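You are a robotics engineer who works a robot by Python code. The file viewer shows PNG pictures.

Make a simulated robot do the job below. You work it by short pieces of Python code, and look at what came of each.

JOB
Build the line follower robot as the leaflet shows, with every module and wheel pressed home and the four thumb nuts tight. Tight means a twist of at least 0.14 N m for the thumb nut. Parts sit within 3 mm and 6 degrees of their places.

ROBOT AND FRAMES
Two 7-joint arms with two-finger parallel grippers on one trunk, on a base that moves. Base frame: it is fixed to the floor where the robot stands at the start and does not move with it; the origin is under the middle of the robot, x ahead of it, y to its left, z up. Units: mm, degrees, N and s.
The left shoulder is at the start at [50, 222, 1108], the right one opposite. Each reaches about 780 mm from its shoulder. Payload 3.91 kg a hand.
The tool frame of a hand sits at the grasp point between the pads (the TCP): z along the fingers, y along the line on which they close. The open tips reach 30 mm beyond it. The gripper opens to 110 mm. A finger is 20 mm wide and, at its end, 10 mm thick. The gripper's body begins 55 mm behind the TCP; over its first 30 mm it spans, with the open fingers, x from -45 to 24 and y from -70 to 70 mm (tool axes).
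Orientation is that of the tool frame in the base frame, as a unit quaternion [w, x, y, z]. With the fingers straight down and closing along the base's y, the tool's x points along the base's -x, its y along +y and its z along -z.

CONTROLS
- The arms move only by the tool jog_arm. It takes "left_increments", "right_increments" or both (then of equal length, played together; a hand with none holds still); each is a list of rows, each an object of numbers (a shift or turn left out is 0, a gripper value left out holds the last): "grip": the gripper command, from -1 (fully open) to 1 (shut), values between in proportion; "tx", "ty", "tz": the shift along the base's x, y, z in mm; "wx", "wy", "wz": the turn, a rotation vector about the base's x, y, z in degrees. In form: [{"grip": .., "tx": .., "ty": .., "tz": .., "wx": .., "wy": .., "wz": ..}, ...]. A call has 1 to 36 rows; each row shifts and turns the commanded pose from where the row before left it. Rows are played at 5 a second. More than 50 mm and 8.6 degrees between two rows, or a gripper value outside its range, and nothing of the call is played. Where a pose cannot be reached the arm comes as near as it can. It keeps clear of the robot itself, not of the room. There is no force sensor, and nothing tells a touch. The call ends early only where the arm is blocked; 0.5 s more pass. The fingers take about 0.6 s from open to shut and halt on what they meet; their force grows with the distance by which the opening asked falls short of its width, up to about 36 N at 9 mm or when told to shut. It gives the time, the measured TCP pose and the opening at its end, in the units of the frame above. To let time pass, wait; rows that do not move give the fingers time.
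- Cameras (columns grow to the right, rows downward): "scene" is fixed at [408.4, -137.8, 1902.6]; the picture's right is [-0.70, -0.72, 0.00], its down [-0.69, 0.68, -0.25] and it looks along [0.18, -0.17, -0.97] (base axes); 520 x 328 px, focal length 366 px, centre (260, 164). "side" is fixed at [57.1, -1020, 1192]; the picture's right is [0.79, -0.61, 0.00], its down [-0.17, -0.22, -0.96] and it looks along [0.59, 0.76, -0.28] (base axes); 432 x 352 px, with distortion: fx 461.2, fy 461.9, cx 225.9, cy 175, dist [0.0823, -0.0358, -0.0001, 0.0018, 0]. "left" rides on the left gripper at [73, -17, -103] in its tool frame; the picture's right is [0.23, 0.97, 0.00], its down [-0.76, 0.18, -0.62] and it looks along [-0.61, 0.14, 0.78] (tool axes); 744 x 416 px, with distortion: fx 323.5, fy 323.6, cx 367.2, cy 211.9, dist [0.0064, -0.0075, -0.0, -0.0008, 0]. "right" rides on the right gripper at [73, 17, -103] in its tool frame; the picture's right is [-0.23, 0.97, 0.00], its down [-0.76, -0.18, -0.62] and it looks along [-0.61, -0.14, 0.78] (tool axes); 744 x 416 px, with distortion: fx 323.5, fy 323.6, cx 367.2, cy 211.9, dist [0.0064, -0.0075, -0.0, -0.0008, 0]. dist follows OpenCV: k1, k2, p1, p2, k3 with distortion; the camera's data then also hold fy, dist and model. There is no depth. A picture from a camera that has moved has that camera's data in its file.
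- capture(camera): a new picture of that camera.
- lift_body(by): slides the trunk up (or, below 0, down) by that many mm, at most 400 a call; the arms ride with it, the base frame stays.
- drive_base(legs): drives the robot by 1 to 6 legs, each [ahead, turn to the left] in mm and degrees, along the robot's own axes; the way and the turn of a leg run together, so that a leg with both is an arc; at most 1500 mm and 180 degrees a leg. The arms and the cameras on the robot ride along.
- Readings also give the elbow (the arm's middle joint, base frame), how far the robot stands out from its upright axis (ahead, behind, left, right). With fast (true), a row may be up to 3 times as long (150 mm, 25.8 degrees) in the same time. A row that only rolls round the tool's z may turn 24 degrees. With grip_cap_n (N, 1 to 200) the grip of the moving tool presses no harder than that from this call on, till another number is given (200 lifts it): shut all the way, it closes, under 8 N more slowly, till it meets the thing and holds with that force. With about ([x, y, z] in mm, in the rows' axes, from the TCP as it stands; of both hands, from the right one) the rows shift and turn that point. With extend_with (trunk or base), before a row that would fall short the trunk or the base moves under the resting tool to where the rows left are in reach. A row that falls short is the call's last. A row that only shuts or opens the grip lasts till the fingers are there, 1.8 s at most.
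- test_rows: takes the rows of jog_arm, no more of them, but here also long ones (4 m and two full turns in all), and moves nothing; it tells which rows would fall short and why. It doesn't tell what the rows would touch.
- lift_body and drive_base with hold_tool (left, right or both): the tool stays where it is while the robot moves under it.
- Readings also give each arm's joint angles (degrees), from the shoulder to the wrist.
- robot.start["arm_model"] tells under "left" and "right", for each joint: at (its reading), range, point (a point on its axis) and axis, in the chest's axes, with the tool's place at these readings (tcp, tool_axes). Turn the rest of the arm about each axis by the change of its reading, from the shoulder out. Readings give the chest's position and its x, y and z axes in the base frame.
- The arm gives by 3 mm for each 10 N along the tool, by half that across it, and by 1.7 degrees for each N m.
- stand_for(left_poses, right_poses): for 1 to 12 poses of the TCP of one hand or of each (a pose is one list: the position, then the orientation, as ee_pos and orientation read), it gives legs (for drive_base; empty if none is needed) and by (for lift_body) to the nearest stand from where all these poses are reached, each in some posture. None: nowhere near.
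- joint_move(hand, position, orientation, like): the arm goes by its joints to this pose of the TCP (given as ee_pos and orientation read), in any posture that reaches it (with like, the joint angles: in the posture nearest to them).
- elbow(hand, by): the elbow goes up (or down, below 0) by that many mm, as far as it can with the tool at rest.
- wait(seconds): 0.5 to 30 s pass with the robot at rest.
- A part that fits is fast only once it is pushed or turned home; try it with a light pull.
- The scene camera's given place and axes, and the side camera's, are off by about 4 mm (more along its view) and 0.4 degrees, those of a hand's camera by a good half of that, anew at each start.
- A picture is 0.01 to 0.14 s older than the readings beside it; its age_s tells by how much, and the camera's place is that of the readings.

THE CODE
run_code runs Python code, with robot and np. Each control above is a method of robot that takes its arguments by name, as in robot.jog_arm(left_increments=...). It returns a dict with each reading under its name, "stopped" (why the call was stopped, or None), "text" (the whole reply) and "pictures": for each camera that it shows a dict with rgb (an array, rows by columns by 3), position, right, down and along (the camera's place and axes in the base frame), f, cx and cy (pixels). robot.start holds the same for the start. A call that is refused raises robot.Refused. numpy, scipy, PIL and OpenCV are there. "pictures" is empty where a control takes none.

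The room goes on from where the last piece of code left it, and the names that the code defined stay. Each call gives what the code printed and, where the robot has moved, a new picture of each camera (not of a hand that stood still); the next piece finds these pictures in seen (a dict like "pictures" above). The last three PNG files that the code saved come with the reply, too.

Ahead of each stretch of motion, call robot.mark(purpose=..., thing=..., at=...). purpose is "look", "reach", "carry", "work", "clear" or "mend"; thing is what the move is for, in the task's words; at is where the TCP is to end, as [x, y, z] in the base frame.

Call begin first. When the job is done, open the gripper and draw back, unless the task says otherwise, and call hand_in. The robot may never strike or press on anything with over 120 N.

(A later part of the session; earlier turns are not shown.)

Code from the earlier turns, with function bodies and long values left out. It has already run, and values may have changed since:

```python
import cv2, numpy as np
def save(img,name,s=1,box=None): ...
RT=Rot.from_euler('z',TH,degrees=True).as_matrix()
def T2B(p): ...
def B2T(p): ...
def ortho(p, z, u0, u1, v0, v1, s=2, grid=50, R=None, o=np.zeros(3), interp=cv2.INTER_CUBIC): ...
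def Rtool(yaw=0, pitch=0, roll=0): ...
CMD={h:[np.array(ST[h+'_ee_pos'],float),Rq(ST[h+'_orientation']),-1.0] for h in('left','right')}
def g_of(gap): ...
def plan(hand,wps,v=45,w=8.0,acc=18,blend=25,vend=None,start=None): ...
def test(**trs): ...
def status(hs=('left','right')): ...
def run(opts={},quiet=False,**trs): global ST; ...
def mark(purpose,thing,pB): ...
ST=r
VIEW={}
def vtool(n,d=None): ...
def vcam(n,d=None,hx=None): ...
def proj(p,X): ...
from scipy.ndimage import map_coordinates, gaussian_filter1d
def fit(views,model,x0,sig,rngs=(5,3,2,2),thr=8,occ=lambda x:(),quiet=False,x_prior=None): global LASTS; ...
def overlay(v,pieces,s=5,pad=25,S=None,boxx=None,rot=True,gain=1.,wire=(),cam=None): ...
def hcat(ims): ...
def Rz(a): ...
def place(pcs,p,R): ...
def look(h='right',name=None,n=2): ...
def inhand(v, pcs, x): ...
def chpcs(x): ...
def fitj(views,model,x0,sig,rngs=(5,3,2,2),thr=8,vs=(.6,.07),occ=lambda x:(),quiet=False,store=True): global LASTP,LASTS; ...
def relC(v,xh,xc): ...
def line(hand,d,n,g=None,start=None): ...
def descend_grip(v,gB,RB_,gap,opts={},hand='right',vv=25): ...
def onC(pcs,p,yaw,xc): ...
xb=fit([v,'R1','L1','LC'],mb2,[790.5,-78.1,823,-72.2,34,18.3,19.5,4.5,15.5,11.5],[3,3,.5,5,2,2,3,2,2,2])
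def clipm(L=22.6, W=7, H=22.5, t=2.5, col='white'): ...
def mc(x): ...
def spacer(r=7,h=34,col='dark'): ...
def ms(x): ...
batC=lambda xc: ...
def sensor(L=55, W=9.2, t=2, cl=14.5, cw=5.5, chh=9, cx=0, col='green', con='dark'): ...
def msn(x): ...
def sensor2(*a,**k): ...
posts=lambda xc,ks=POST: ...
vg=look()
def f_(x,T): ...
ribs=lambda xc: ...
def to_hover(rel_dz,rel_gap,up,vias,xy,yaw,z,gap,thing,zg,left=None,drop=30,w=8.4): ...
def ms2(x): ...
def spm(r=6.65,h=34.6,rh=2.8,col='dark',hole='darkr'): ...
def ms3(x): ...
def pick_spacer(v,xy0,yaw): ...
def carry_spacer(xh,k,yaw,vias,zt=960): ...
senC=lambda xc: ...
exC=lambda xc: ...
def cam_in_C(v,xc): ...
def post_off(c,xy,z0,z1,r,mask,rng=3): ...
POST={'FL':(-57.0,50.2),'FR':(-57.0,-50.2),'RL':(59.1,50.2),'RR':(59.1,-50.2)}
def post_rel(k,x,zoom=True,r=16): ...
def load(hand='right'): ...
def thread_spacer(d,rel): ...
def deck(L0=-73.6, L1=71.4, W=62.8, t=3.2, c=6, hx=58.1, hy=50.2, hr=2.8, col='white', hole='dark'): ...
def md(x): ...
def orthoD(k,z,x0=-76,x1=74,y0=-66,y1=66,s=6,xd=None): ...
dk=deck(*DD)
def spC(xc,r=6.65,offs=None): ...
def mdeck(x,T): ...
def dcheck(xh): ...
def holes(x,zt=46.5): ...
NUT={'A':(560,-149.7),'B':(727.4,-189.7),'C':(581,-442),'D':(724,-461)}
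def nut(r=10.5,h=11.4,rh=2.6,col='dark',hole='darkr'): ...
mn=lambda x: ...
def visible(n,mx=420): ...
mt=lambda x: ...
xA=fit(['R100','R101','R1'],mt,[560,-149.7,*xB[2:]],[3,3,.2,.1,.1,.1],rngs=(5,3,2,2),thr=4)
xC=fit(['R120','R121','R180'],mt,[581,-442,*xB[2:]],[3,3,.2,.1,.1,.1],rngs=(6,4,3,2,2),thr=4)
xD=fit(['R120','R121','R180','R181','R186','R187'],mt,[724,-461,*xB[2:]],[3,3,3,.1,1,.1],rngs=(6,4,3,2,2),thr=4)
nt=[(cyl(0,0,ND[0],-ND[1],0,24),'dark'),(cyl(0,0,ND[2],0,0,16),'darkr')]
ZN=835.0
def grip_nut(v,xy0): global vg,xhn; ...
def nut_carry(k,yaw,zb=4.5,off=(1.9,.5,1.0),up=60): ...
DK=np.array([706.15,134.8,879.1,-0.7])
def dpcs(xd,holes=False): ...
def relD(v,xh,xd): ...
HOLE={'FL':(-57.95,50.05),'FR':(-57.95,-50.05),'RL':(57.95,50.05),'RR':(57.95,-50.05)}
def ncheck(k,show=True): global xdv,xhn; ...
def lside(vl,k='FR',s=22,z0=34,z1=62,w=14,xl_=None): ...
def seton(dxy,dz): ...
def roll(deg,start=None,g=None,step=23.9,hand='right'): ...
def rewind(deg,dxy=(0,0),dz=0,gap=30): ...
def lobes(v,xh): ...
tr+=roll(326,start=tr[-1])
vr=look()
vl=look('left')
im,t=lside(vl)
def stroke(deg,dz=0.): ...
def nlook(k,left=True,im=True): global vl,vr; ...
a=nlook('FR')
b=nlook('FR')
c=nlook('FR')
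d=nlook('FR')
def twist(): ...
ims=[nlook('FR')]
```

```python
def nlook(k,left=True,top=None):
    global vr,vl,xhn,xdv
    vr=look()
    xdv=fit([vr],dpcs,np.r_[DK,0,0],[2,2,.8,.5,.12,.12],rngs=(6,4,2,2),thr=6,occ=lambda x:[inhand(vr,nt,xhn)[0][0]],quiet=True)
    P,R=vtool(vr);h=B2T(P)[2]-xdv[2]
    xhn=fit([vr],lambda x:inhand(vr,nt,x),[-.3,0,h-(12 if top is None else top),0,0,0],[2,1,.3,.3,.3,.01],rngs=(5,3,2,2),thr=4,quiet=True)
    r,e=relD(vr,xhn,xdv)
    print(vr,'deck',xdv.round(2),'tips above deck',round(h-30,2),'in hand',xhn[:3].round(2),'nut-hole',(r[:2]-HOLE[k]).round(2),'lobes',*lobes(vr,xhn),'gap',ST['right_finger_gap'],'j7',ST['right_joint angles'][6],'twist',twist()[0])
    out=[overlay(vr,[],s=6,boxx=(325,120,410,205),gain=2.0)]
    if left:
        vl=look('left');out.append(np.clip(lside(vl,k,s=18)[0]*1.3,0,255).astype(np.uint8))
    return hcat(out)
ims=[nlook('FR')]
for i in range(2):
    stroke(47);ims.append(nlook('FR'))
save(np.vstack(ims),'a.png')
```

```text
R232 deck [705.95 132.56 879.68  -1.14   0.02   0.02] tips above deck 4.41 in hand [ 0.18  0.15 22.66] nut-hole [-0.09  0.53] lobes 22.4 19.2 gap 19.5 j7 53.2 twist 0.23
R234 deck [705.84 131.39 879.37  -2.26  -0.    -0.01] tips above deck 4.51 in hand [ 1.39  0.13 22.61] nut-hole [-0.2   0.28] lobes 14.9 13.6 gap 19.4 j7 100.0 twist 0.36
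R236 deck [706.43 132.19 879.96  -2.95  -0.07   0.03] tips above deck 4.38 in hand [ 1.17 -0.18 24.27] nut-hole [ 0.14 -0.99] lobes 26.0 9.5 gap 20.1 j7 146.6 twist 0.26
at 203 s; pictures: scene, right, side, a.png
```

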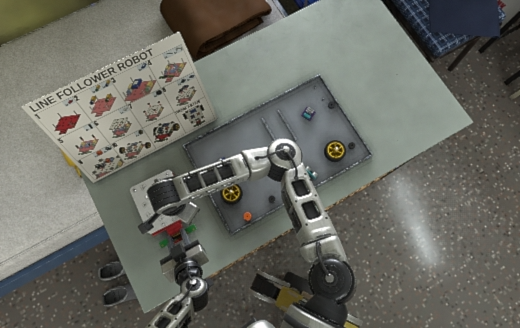

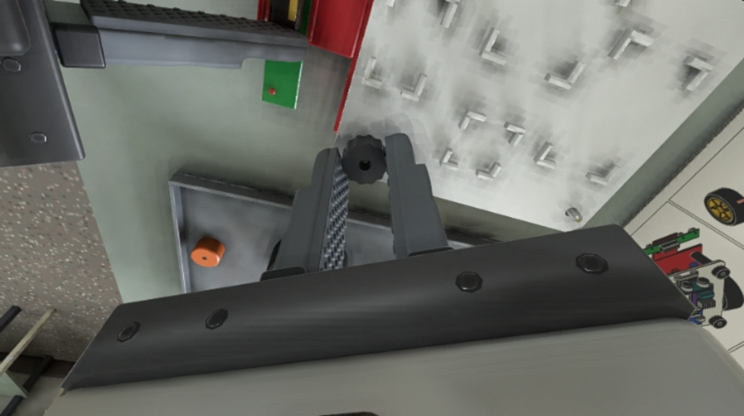

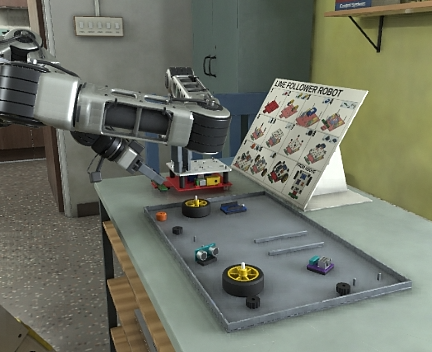

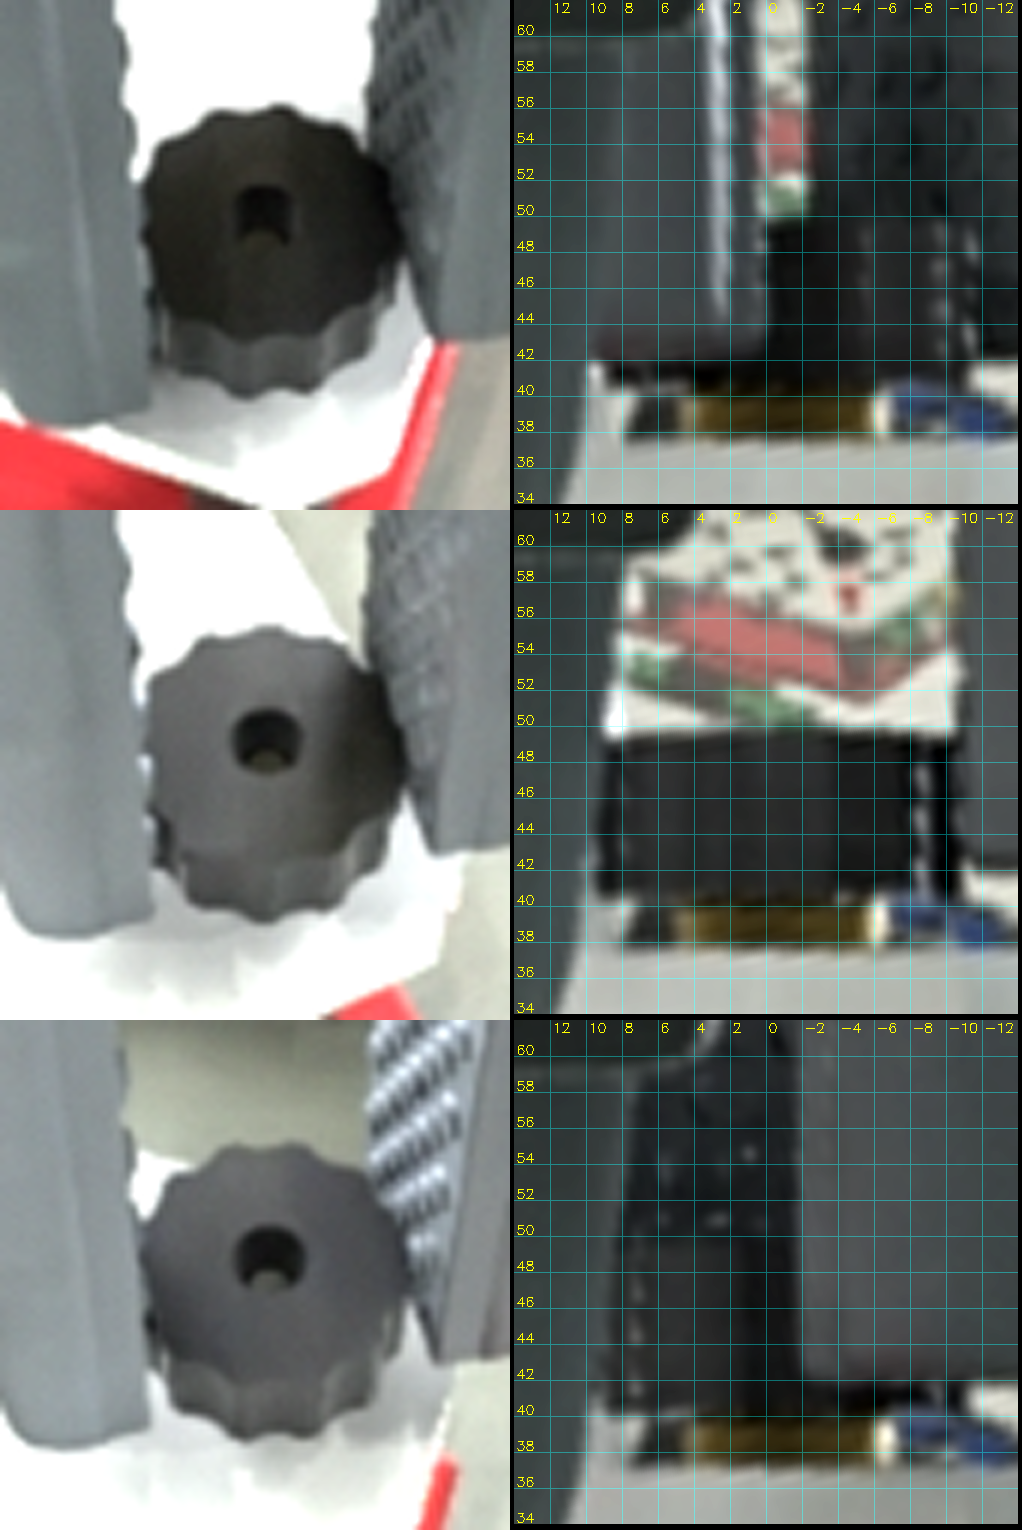

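```python
status()
def nut_phase(v,k,top=12.0):
    """nut's lobe phase in the deck frame, from a top view rectified at the nut's top"""
    xd=fit([v],dpcs,np.r_[DK,0,0],[2,2,.8,1.5,.12,.12],rngs=(8,5,3,2,2),thr=6,quiet=True,occ=lambda x:[inhand(v,nt,xhn)[0][0]])
    Rd=RT@Rz(xd[3]);o=T2B(xd[:3])+Rd@np.r_[HOLE[k],0]
    im=ortho(vcam(v),top,-15,15,-15,15,s=14,grid=0,R=Rd,o=o)
    return xd,np.clip(im*2.,0,255).astype(np.uint8)
ims=[]
for k in('R228','R232','R234','R236'):
    xd,im=nut_phase(k,'FR');print(k,xd);ims.append(im)
save(hcat(ims),'a.png')
# left camera against the leaflet
def shift(a,b,box):
    x0,y0,x1,y1=box;A=VIEW[a]['rgb'][y0:y1,x0:x1].mean(2).astype(np.float32);B=VIEW[b]['rgb'][y0:y1,x0:x1].mean(2).astype(np.float32)
    W=np.eye(2,3,dtype=np.float32);cv2.findTransformECC(A,B,W,cv2.MOTION_TRANSLATION);return W[:,2]
for b in('L227','L229','L231','L233','L235','L237'):
    print(b,'leaflet',shift('L225',b,(135,145,205,205)),'chair',shift('L225',b,(560,195,700,280)),'wheel',shift('L225',b,(5,40,110,125)),'sensorL',shift('L225',b,(440,140,500,180)),'sensorR',shift('L225',b,(240,90,305,135)))
```

```text
left T [582.29 136.64 871.6 ] read-cmd [ 1.41  1.14 -0.13] rot [ 0.12 -0.06  0.19] gap 28.8 q [104.2, -7.3, -124.3, 101.6, 33.2, -50.1, 109.8]
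right T [646.7   83.04 913.7 ] read-cmd [ 1.63 -0.75  0.8 ] rot [-0.01  0.26  0.19] gap 20.1 q [70.8, 47.8, -64.7, 101.5, 79.7, -103.1, 146.6]
R228 [706.3  132.38 879.21  -1.39  -0.02   0.  ]
R232 [705.95 132.56 879.68  -1.15   0.01   0.02]
R234 [705.84 131.39 879.37  -2.26  -0.    -0.01]
R236 [706.43 132.19 879.96  -2.95  -0.07   0.03]
L227 leaflet [-0.09  0.16] chair [-0.08  0.27] wheel [-0.06  0.05] sensorL [ 0.05 -0.07] sensorR [0.01 0.09]
L229 leaflet [0.01 0.16] chair [-0.01  0.22] wheel [0.16 0.15] sensorL [ 0.05 -0.03] sensorR [-0.06  0.12]
L231 leaflet [ 0.05 -0.31] chair [0.08 0.37] wheel [ 0.18 -0.63] sensorL [-0.04 -0.12] sensorR [-0.12 -0.01]
L233 leaflet [ 0.05 -0.31] chair [0.09 0.37] wheel [ 0.18 -0.64] sensorL [-0.04 -0.11] sensorR [-0.1  -0.01]
L235 leaflet [-0.28  0.14] chair [-0.08  0.04] wheel [-0.67  0.02] sensorL [-0.08 -0.06] sensorR [-0.09  0.01]
L237 leaflet [-0.63 -0.38] chair [0.36 1.11] wheel [-1.41 -1.23] sensorL [-0.1  -0.04] sensorR [ 0.06 -0.13]
at 203 s; pictures: a.png
```

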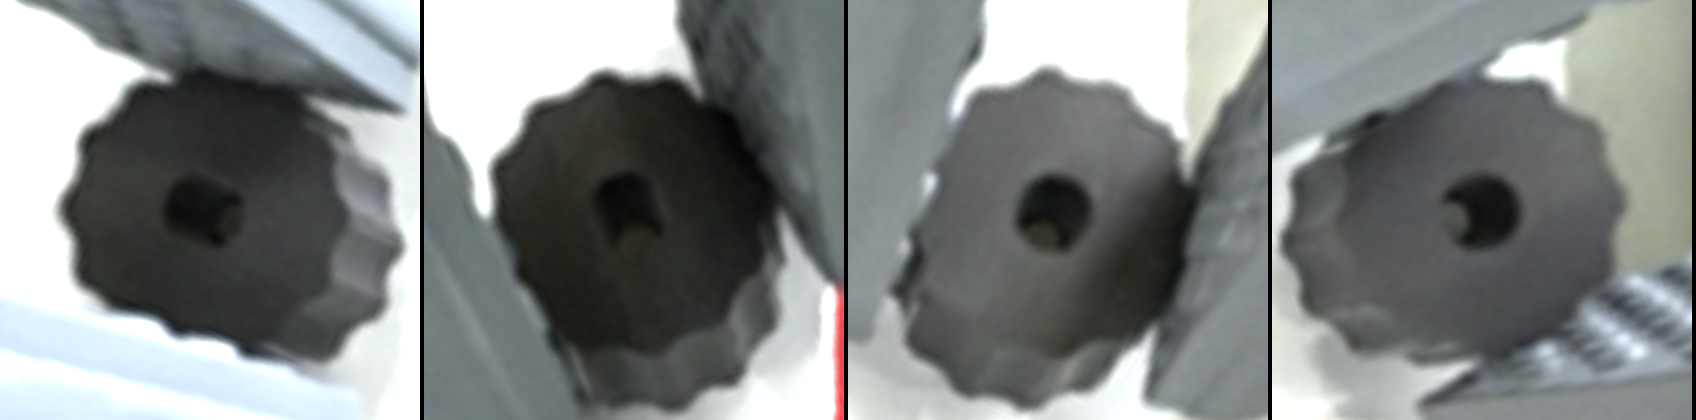

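```python
a=overlay('L225',[],s=5,boxx=(230,85,510,225),gain=1.3);b=overlay('L237',[],s=5,boxx=(230,85,510,225),gain=1.3)
save(np.vstack([a,b]),'a.png')
for b in('L227','L229','L231','L233','L235','L237'):
    print(b,'lip',shift('L225',b,(320,105,440,140)),'FRspacer',shift('L225',b,(245,135,290,195)),'battery',shift('L225',b,(335,165,390,200)),'FL',shift('L225',b,(435,170,470,200)))
ims=[]
for k in('R228','R232','R234','R236'):
    ims.append(ortho(vcam(k),843,575,665,60,210,s=4,grid=20))
save(np.vstack([hcat(ims[:2]),hcat(ims[2:])]),'b.png')
```

```text
L227 lip [0.27 0.23] FRspacer [0.43 0.23] battery [0.02 0.02] FL [ 0.04 -0.06]
L229 lip [0.24 0.19] FRspacer [0.65 0.22] battery [0.07 0.01] FL [ 0.09 -0.02]
L231 lip [-0.26 -0.05] FRspacer [ 0.2 -0.1] battery [-0.03 -0.21] FL [-0.29 -0.3 ]
L233 lip [-0.26 -0.05] FRspacer [ 0.19 -0.11] battery [-0.02 -0.21] FL [-0.3  -0.31]
L235 lip [0.85 0.26] FRspacer [-0.17 -0.12] battery [-1.1  -0.17] FL [-0.53 -0.1 ]
L237 lip [ 1.01 -0.05] FRspacer [-0.22 -0.35] battery [-1.49 -0.35] FL [-0.68 -0.13]
at 203 s; pictures: a.png, b.png
```

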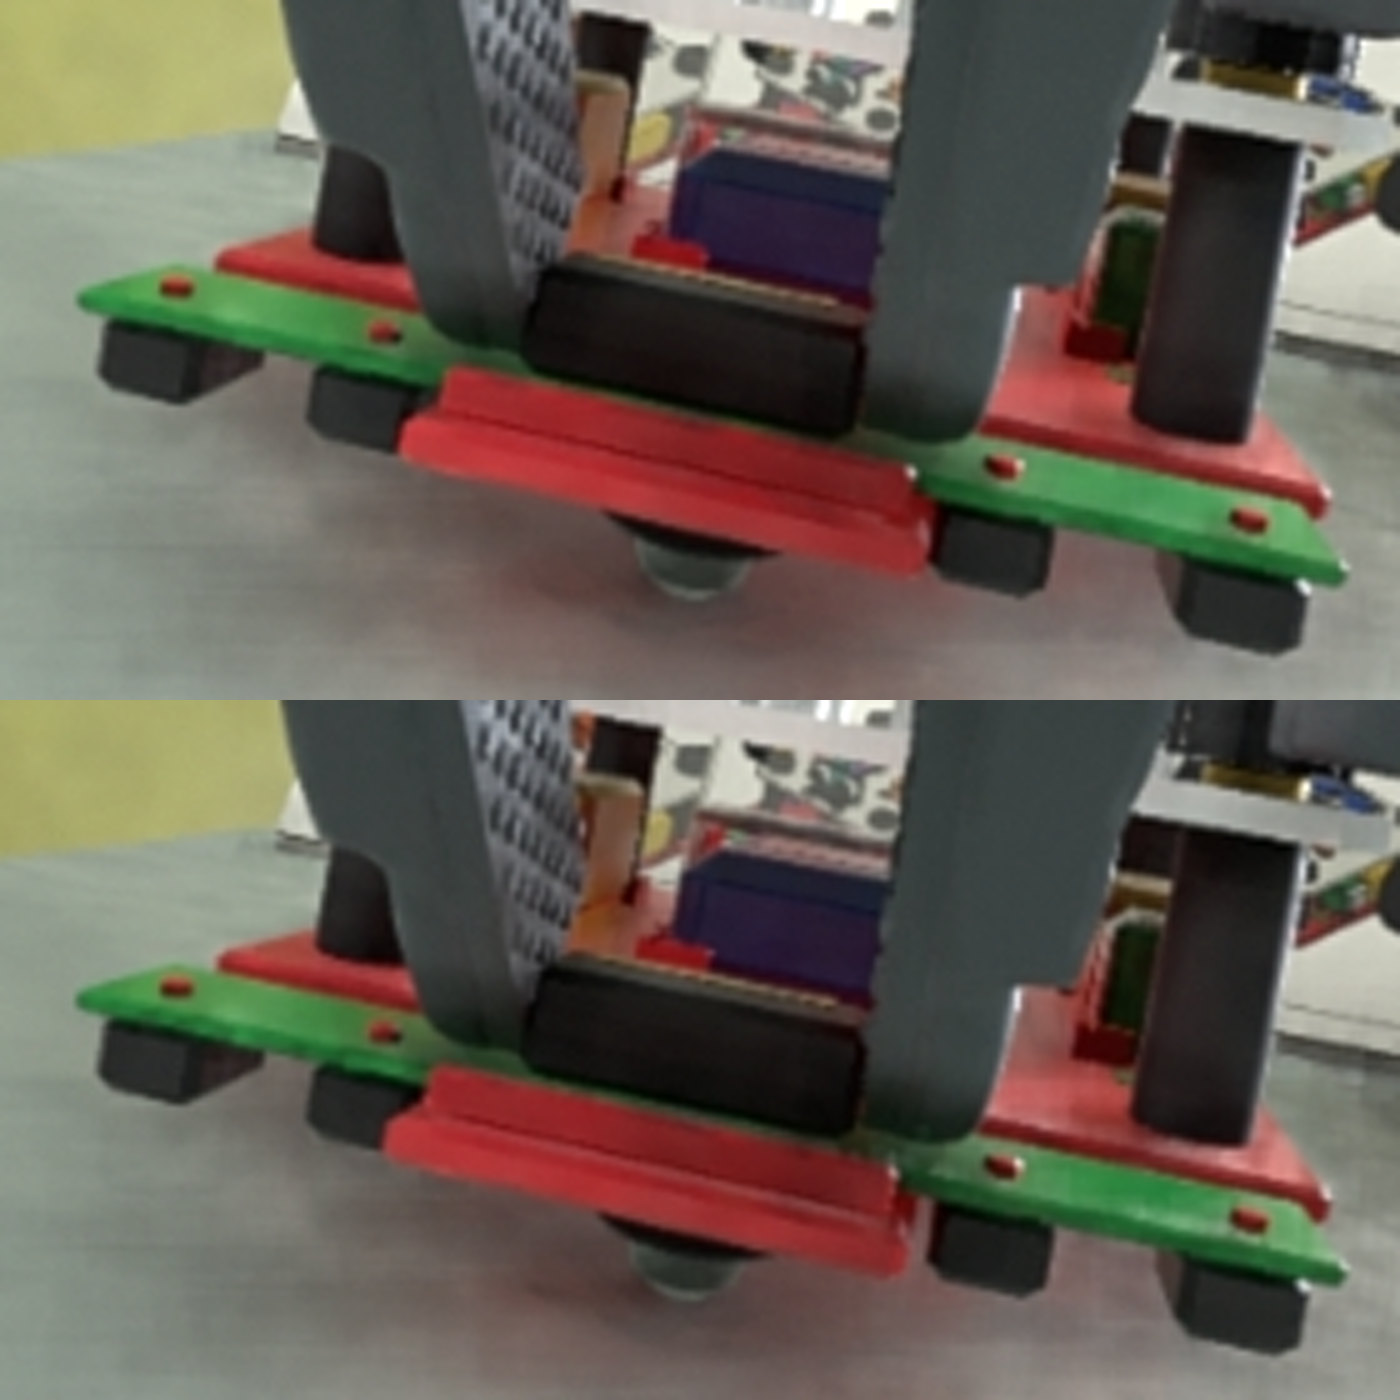

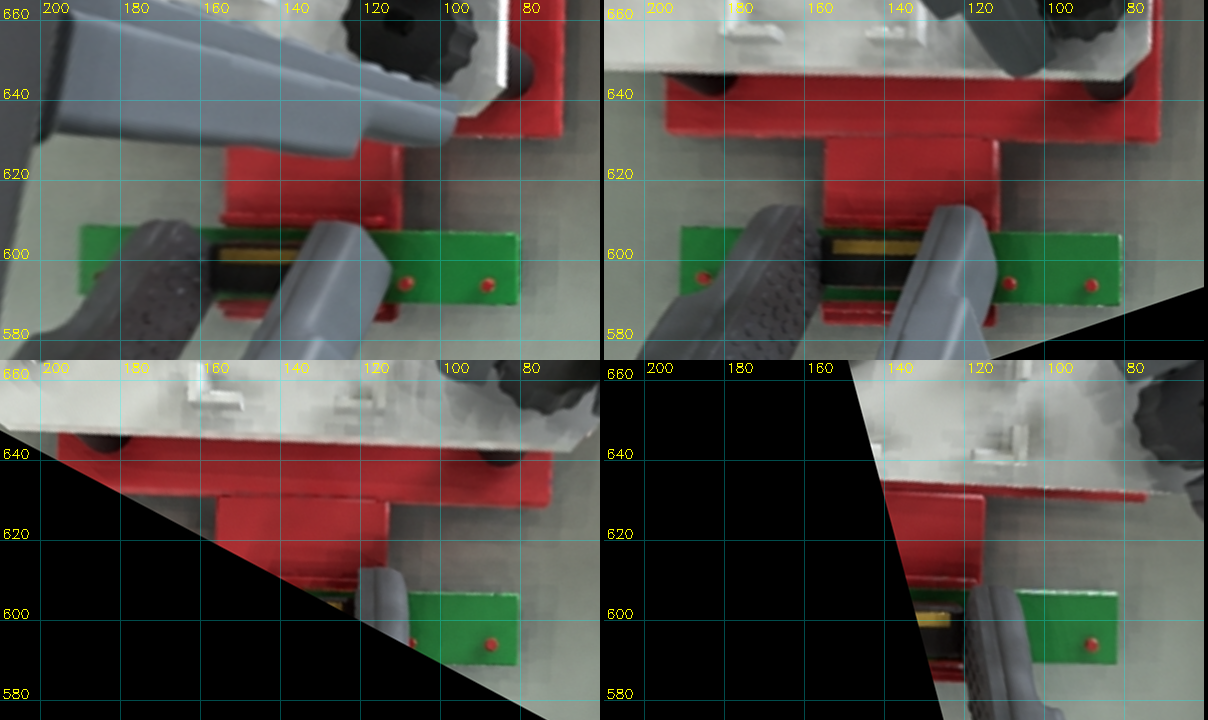

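```python
def lobefit(v,k,top=12.0,ph0=None,show=True):
    """nut's centre and lobe phase in the deck frame from both rims and the hole"""
    xd=fit([v],dpcs,np.r_[DK,0,0],[2,2,.8,2.5,.12,.12],rngs=(8,5,3,2,2),thr=6,quiet=True,occ=lambda x:[inhand(v,nt,xhn)[0][0]])
    c=vcam(v);Rd=RT@Rz(xd[3]);o=T2B(xd[:3])+Rd@np.r_[HOLE[k],0];im=VIEW[v]['rgb'].astype(float).mean(2)
    P,R=vtool(v);d=(Rd.T@R[:,0]);a0=np.degrees(np.arctan2(d[1],d[0]));out=[]
    for ac,z in((a0+180,top),(a0,top-8.9)):
        th=np.radians(ac+np.arange(-48,48.1,1.));rr=np.arange(8.,12.8,.1)
        X=o+np.stack([np.cos(th)[:,None]*rr,np.sin(th)[:,None]*rr,z+0*th[:,None]*rr],-1).reshape(-1,3)@Rd.T
        uv=proj(c,X);s=map_coordinates(im,[uv[:,1],uv[:,0]],order=1).reshape(len(th),-1)
        g=gaussian_filter1d(s,2,axis=1,order=1).clip(0)**2;r=(g*rr).sum(1)/g.sum(1)
        t=th-th.mean();A=np.c_[np.ones_like(t),np.sin(t),np.cos(t),np.cos(12*th),np.sin(12*th)];kk=np.linalg.lstsq(A,r,rcond=None)[0]
        out.append((np.degrees(np.arctan2(kk[4],kk[3]))/12%30,np.hypot(kk[3],kk[4])))
    ph=(out[0][0]+((out[1][0]-out[0][0]+15)%30-15)/2)%30
    print(v,'deck yaw',round(xd[3],2),'hand yaw',round(a0,1),'nut phase',round(ph,1),np.round(out,2).tolist());return ph
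for k in('R226','R228','R232','R234','R236'): lobefit(k,'FR')
stroke(20);im=nlook('FR');lobefit(vr,'FR');save(im,'a.png');status()
```

```text
R226 deck yaw -1.2 hand yaw -52.4 nut phase 15.4 [[15.49, 0.36], [15.37, 0.38]]
R228 deck yaw -1.39 hand yaw -99.7 nut phase 28.1 [[29.1, 0.38], [27.01, 0.4]]
R232 deck yaw -1.15 hand yaw -146.6 nut phase 11.3 [[13.69, 0.36], [8.87, 0.34]]
R234 deck yaw -2.26 hand yaw 167.6 nut phase 2.8 [[4.07, 0.36], [1.45, 0.34]]
R236 deck yaw -2.95 hand yaw 121.2 nut phase 5.6 [[5.17, 0.39], [5.97, 0.37]]
R238 deck [706.53 131.91 879.58  -2.22   0.05  -0.07] tips above deck 4.38 in hand [ 0.95  0.08 22.61] nut-hole [-0.31  0.3 ] lobes 6.5 8.9 gap 19.4 j7 166.5 twist 0.52
R238 deck yaw -2.22 hand yaw 100.7 nut phase 5.1 [[4.04, 0.35], [6.14, 0.38]]
left T [582.07 136.28 871.6 ] read-cmd [ 1.2   0.78 -0.13] rot [0.   0.03 0.13] gap 28.8 q [104.2, -7.3, -124.2, 101.7, 33.2, -50.1, 109.8]
right T [646.64  83.64 913.5 ] read-cmd [ 1.57 -0.14  0.6 ] rot [-0.16 -0.03  0.54] gap 19.4 q [69.8, 47.3, -63.2, 101.7, 78.7, -103.9, 166.5]
at 204 s; pictures: scene, right, side, a.png
```

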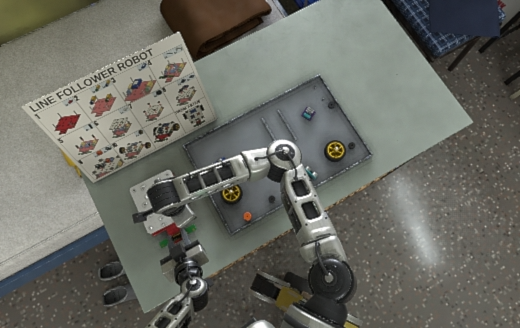

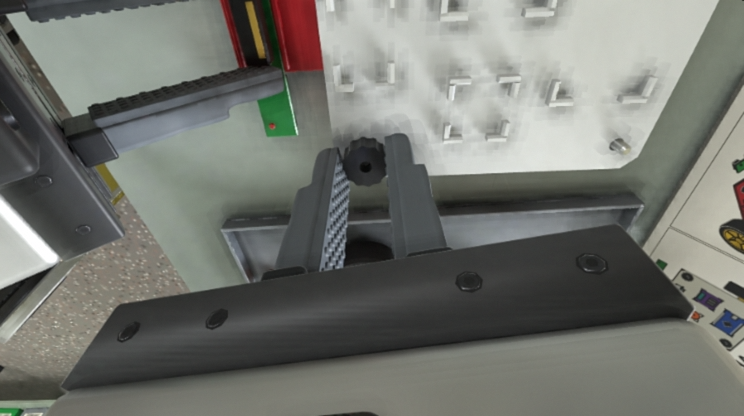

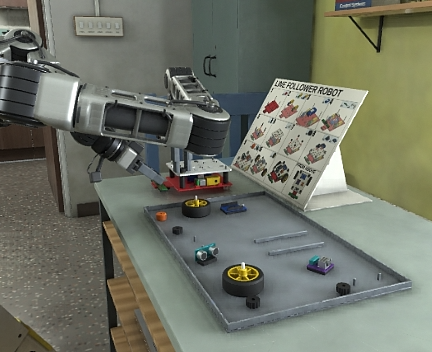

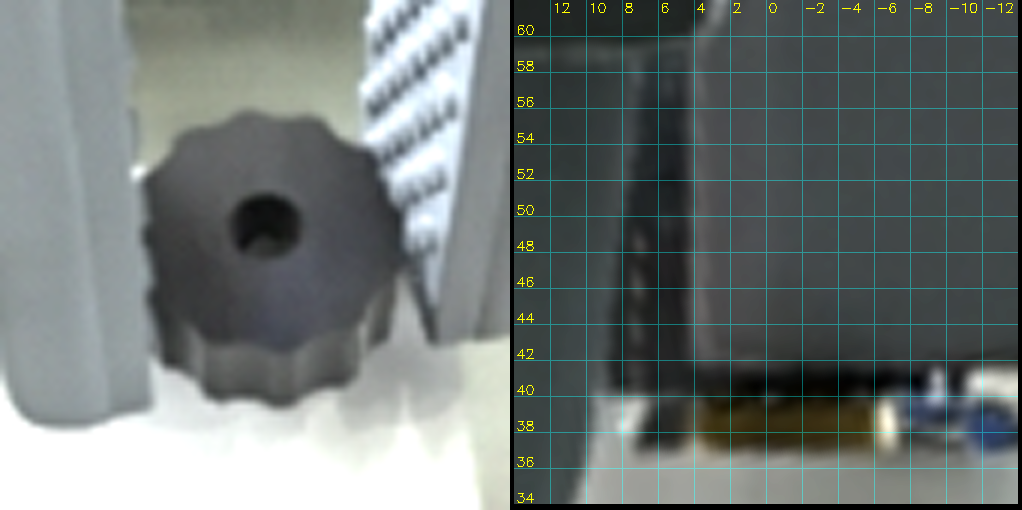

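```python
def yaw_of(R): return np.degrees(np.arctan2(*(-(RT.T@R)[:2,0])[::-1]))
def spin_path(pts,dyaw,g=None,start=None,v=45,w=8.45,blend=30,hand='right',gi=0):
    p0,R0,g0=CMD[hand] if start is None else start;need=int(np.ceil(abs(dyaw)/w+.6))
    while True:
        tr=plan(hand,[(p,R0,g0) for p in pts],v=v,acc=min(18,v*.45),blend=blend,start=(p0,R0,g0))
        if len(tr)>=need: break
        v*=.96
    n=len(tr);ww=np.ones(n);ww[0]=ww[-1]=.7;a=np.cumsum(ww)/ww.sum()*dyaw
    return [(t[0],Rz(x)@R0,g0 if (g is None or i<gi) else g) for i,(t,x) in enumerate(zip(tr,a))]
def to_nut(xy,yaw,up=45,thing='thumb nut',z=884,gap=42,zg=858.8,rel=31,drop=50):
    p0,R0,_=CMD['right'];hov=T2B((xy[0]-1.5,xy[1],z));tr=[(p0,R0,g_of(rel))]
    tr+=spin_path([p0+[0,0,up],hov+[0,0,drop],hov],(yaw-yaw_of(R0)+180)%360-180,g=g_of(gap),start=tr[-1],gi=4)
    t=test(right=tr)['text'];print(t,len(tr));assert 'every row' in t
    mark('reach',thing,T2B((xy[0],xy[1],zg)));run(right=tr);return look()
print(yaw_of(CMD['right'][1]))
NUT.update(A=xA[:2],C=xC[:2],D=xD[:2])
v=to_nut(NUT['A'],72)
vl=look('left')
for b in('L237',vl):
    print(b,'lip',shift('L225',b,(320,105,440,140)),'FRspacer',shift('L225',b,(245,135,290,195)),'battery',shift('L225',b,(335,165,390,200)),'leaflet',shift('L225',b,(135,145,205,205)))
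save(overlay(vl,[],s=5,boxx=(230,85,510,240),gain=1.3),'b.png')
xn=fit([v],lambda x:place(nt,T2B(x),RT),[*NUT['A'],ZN],[3,3,.3],rngs=(8,5,3,2,2),thr=4)
```

```text
-82.00000000000004
every row is in reach 20
right T [ 559.34 -149.45  885.2 ] read-cmd [0.97 0.07 1.2 ] rot [0.08 0.08 0.6 ] gap 42.3 q [60.5, 104.6, -71.4, 138.5, 87.3, -77.9, -1.9]
L237 lip [ 1.01 -0.05] FRspacer [-0.22 -0.35] battery [-1.49 -0.35] leaflet [-0.63 -0.38]
L241 lip [0.89 0.13] FRspacer [0.2  0.13] battery [-0.42  0.18] leaflet [0.24 0.01]
fit [ 559.96 -148.97  834.89] {'R240': (53, 0.29)}
at 208 s; pictures: scene, right, side, b.png
```

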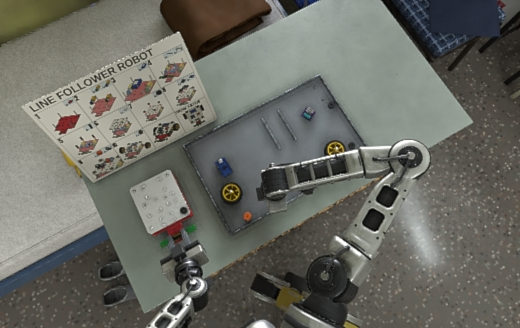

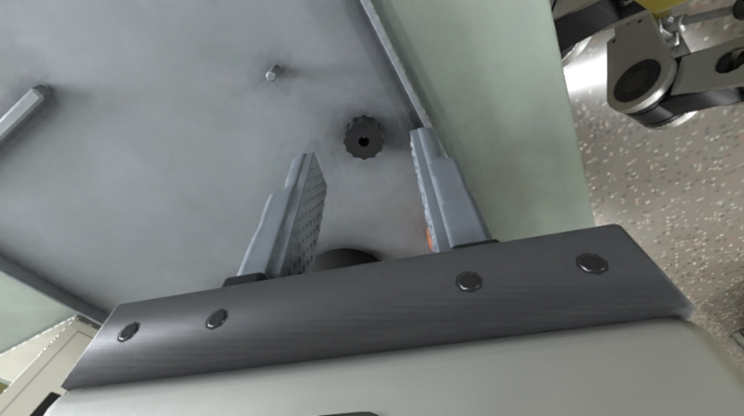

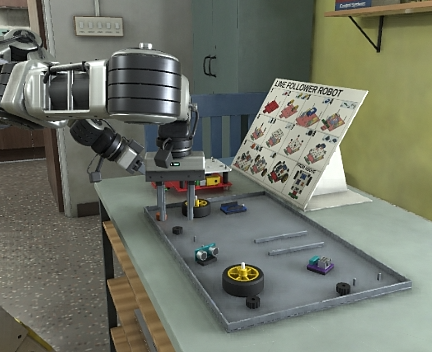

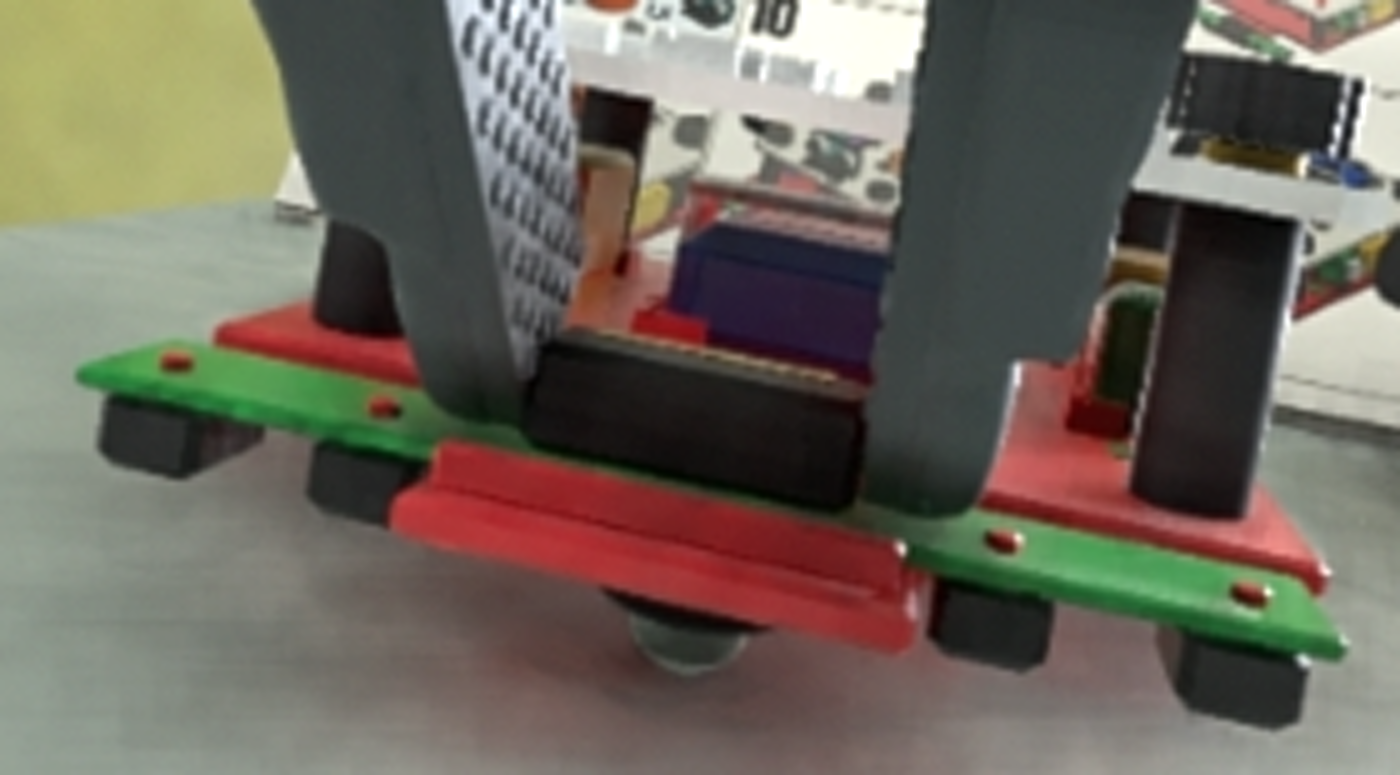

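```python
def foot(v,xy,yaw,gap,z,r=45,s=8):
    im=ortho(vcam(v),z,xy[0]-r,xy[0]+r,xy[1]-r,xy[1]+r,s=s,grid=10).copy();R=Rz(yaw)[:2,:2]
    for sy in(-1,1):
        P=np.array([(a,sy*b) for a,b in((-10,gap/2),(10,gap/2),(10,gap/2+10),(-10,gap/2+10))])@R.T
        cv2.polylines(im,[np.c_[(r-P[:,1])*s,(r-P[:,0])*s].astype(np.int32)],True,(255,0,255),1)
    return im
save(foot(v,xn[:2],72,31,833),'a.png')
```

```text
at 208 s; pictures: a.png
```

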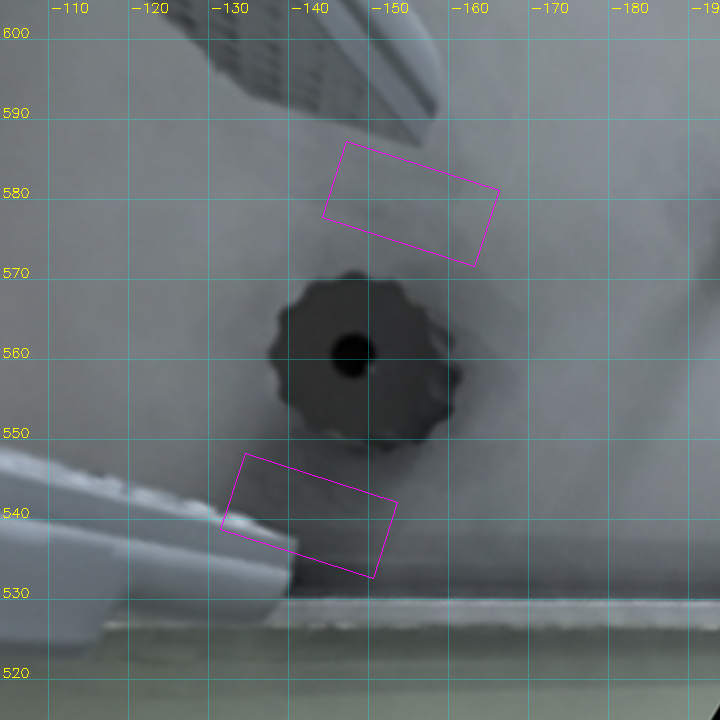

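```python
def grip_nut(v,xy0,dyaw=0,gap=30):
    global xhn,vg
    xn=fit([v],lambda x:place(nt,T2B(x),RT),[xy0[0],xy0[1],ZN],[3,3,.3],rngs=(8,5,3,2,2),thr=4)
    assert np.linalg.norm(xn[:2]-xy0)<3.5 and len(LASTS[v])>35
    gB=T2B((xn[0]-.4,xn[1],ZN+23.8));mark('reach','thumb nut',gB)
    descend_grip(v,gB,Rz(dyaw)@CMD['right'][1],gap,opts={'grip_cap_n':20})
    vg=look();h=B2T(vtool(vg)[0])[2]-834.9
    xhn=fit([vg],lambda x:inhand(vg,nt,x),[0,0,h,0,0,0],[2,1,.15,.2,.2,.01],rngs=(4,3,2,2),thr=4)
    P,R=vtool(vg);print('tcp',B2T(P),'nut',B2T(P+R@xhn[:3]))
    assert 19<ST['right_finger_gap']<21.5
def D2B(p,xd=None):
    xd=DK if xd is None else xd;return T2B(xd[:3])+RT@Rz(xd[3])@np.array(p,float)
def nut_carry(k,yaw,zb=4.5,off=(2.3,.7,.9),up=70):
    R=Rtool(yaw);p=D2B((*HOLE[k],7.5+zb+11.9))-R@xhn[:3];hov=p-T2B(off)
    p0,R0,_=CMD['right']
    tr=spin_path([p0+[0,0,up],hov+[0,0,22],hov],(yaw-yaw_of(R0))%360)
    t=test(right=tr)['text'];print(t,len(tr));assert 'every row' in t
    mark('carry','thumb nut',D2B((*HOLE[k],39)))
    run(right=tr)
def nhover(k,save_=True):
    global vr,xdv,xhn
    vr=look()
    xhn=fit([vr],lambda x:inhand(vr,nt,x),xhn,[2,1,.05,.1,.1,.01],rngs=(3,2,2),thr=4,quiet=True)
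    xdv=fit([vr],dpcs,np.r_[DK,0,0],[2,2,.8,1,.12,.12],rngs=(8,6,4,2,2),thr=6,occ=lambda x:[inhand(vr,nt,xhn)[0][0]])
    r,e=relD(vr,xhn,xdv);print('in hand',xhn[:3],'nut-hole',r[:2]-HOLE[k],'bottom above deck',round(r[2]-11.9,2),'tilt',e[:2],'tcp-cmd',B2T(vtool(vr)[0]-CMD['right'][0]))
    if save_: save(overlay(vr,dpcs(xdv)+inhand(vr,nt,xhn),s=2,boxx=(0,0,744,300),S=LASTS[vr],gain=1.2),'a.png')
    return r[:2]-HOLE[k],r[2]-11.9
DK=np.array([706.4,132.9,879.5,-1.6])
grip_nut(v,xn[:2],dyaw=18,gap=28)
nut_carry('RL',229)
o,zb=nhover('RL')
```

```text
fit [ 559.96 -148.97  834.89] {'R240': (53, 0.29)}
right T [ 560.95 -150.47  858.9 ] read-cmd [ 2.05 -0.58  0.62] rot [0.21 0.27 0.16] gap 19.9 q [56.9, 103.1, -74.2, 137.3, 82.7, -73.5, -18.7]
fit [ 0.4   0.13 23.88  0.01 -0.    0.  ] {'R242': (40, 0.23)}
tcp [ 560.6  -150.    858.77] nut [ 560.36 -150.33  834.89]
every row is in reach 18
right T [763.5  180.47 928.8 ] read-cmd [0.43 0.07 2.42] rot [0.19 0.12 0.36] gap 19.9 q [84.0, 21.8, -71.5, 47.6, 74.9, -97.8, -170.4]
fit [705.75 132.43 880.04  -1.89  -0.5    0.07] {'R243': (117, 0.09)}
in hand [ 0.46  0.07 23.88] nut-hole [-1.16 -0.07] bottom above deck 13.37 tilt [ 0.41 -0.57] tcp-cmd [ 0.79 -0.06  2.3 ]
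at 214 s; pictures: scene, right, side, a.png
```

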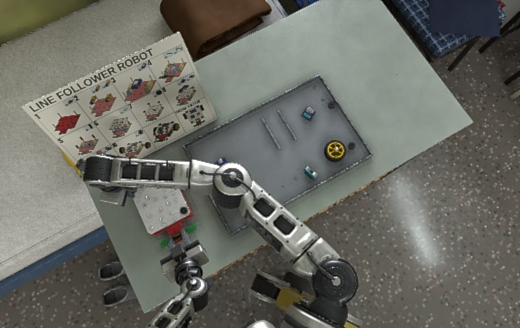

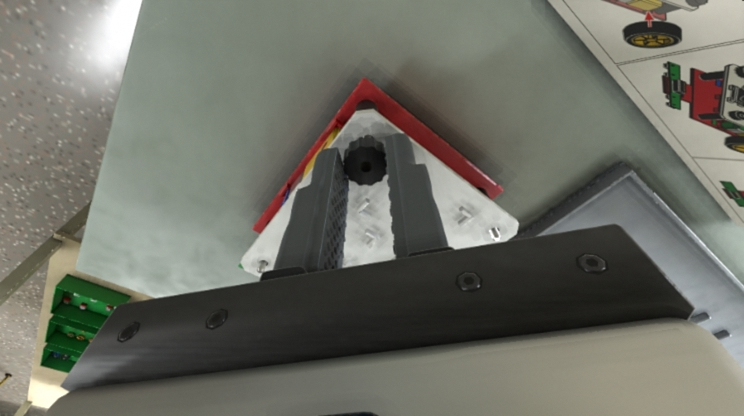

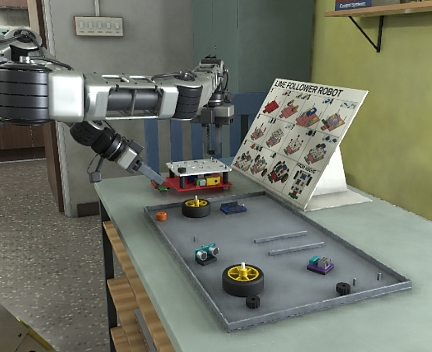

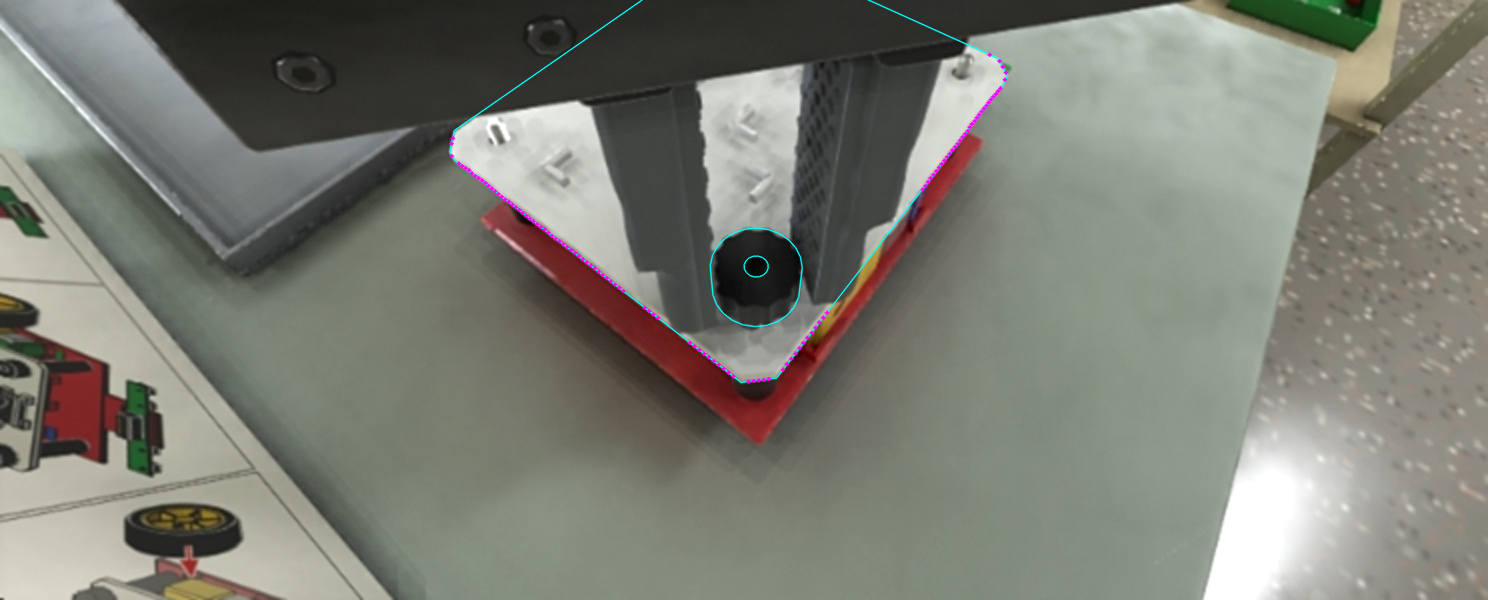

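```python
def both(x): return chpcs(x[:6])[:1]+onC(dk[:1],(1.05+x[6],x[7],38.9),x[8],x[:6])
def nhover2(k):
    global xb
    x0=np.r_[DK[0]-1,DK[1],DK[2]-38.9,DK[3],0,0,0,0,0]
    xb=fit([vr],both,x0,[2,2,.8,1,.15,.15,.4,.4,.25],rngs=(8,6,4,2,2),thr=6,occ=lambda x:[inhand(vr,nt,xhn)[0][0]])
    r,e=relC(vr,xhn,xb[:6]);print('nut-post',r[:2]-POST[k],'bottom above deck',r[2]-11.9-38.9,e[:2])
    save(overlay(vr,both(xb)+inhand(vr,nt,xhn),s=4,boxx=(200,50,560,290),S=LASTS[vr],gain=1.2),'b.png')
    return r[:2]-POST[k],r[2]-11.9-38.9
nhover2('RL')
```

```text
fit [704.92 132.96 840.77  -1.8   -0.08   0.05  -0.33  -0.57  -0.14] {'R243': (266, 0.16)}
nut-post [-1.41 -0.69] bottom above deck 13.352723897855569 [ 0.17 -0.23]
at 214 s; pictures: b.png
```

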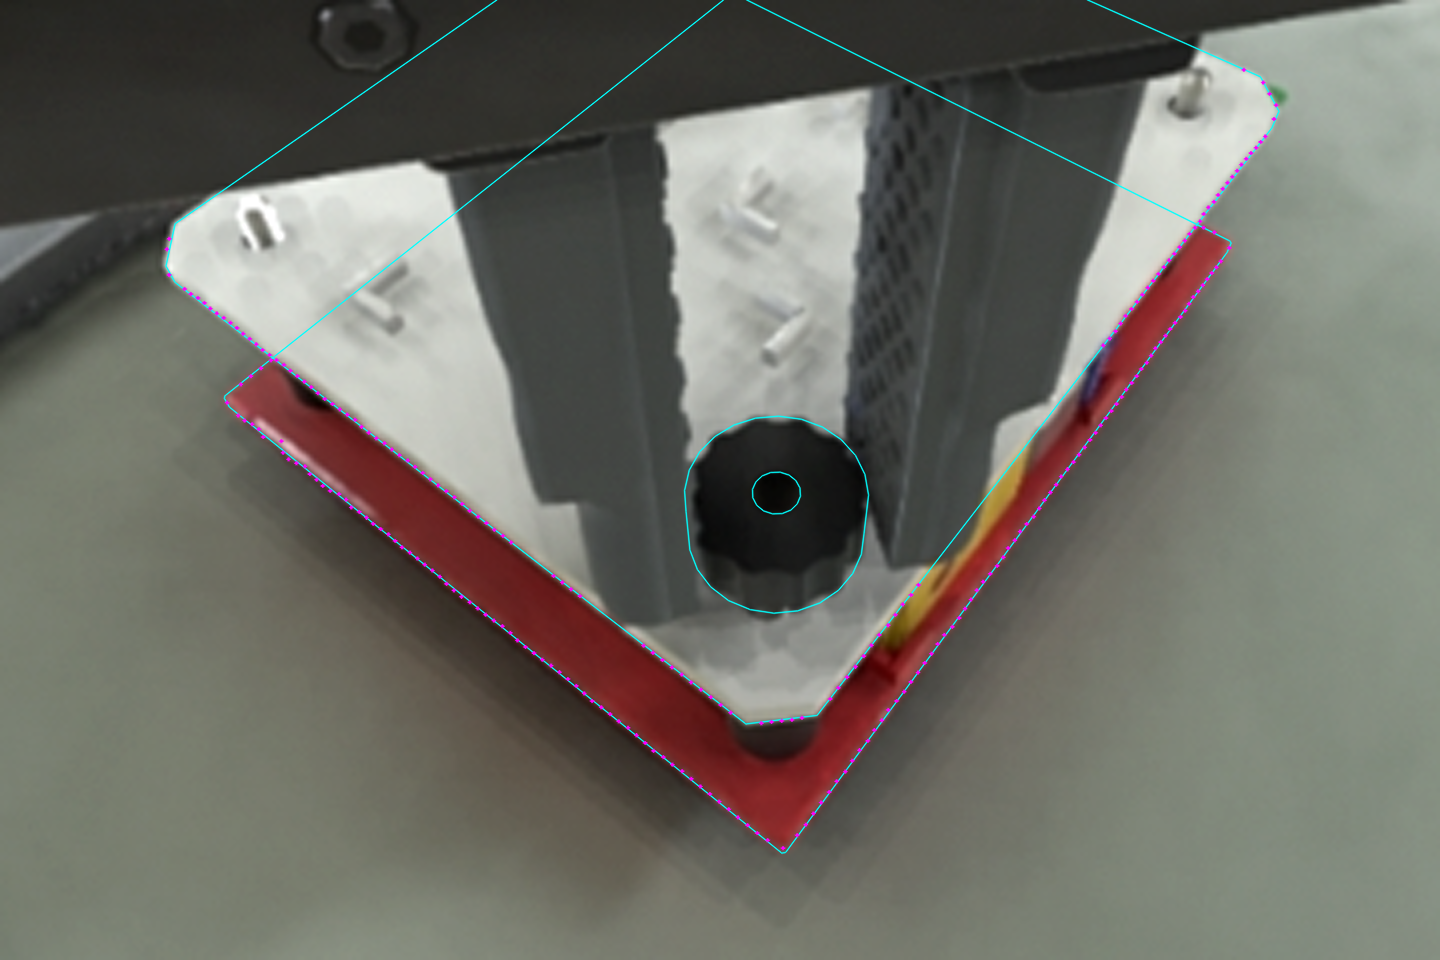

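```python
seton((1.3,0.4),8.3)
o,zb=nhover('RL',False);nhover2('RL')
```

```text
right T [766.14 180.64 921.7 ] read-cmd [ 1.77 -0.14  3.62] rot [0.1  0.06 0.25] gap 19.9 q [83.5, 21.2, -71.6, 46.3, 74.6, -97.1, -170.8]
fit [706.78 131.65 879.53  -1.8   -0.53   0.04] {'R244': (101, 0.1)}
in hand [ 0.41  0.08 23.89] nut-hole [0.2 0.8] bottom above deck 6.74 tilt [ 0.45 -0.49] tcp-cmd [ 1.86 -0.27  3.46]
fit [705.92 132.17 840.12  -1.81  -0.08   0.11  -0.43  -0.58  -0.06] {'R244': (241, 0.13)}
nut-post [-0.18  0.25] bottom above deck 6.919499515196705 [ 0.11 -0.19]
at 216 s; pictures: scene, right, side, b.png
```

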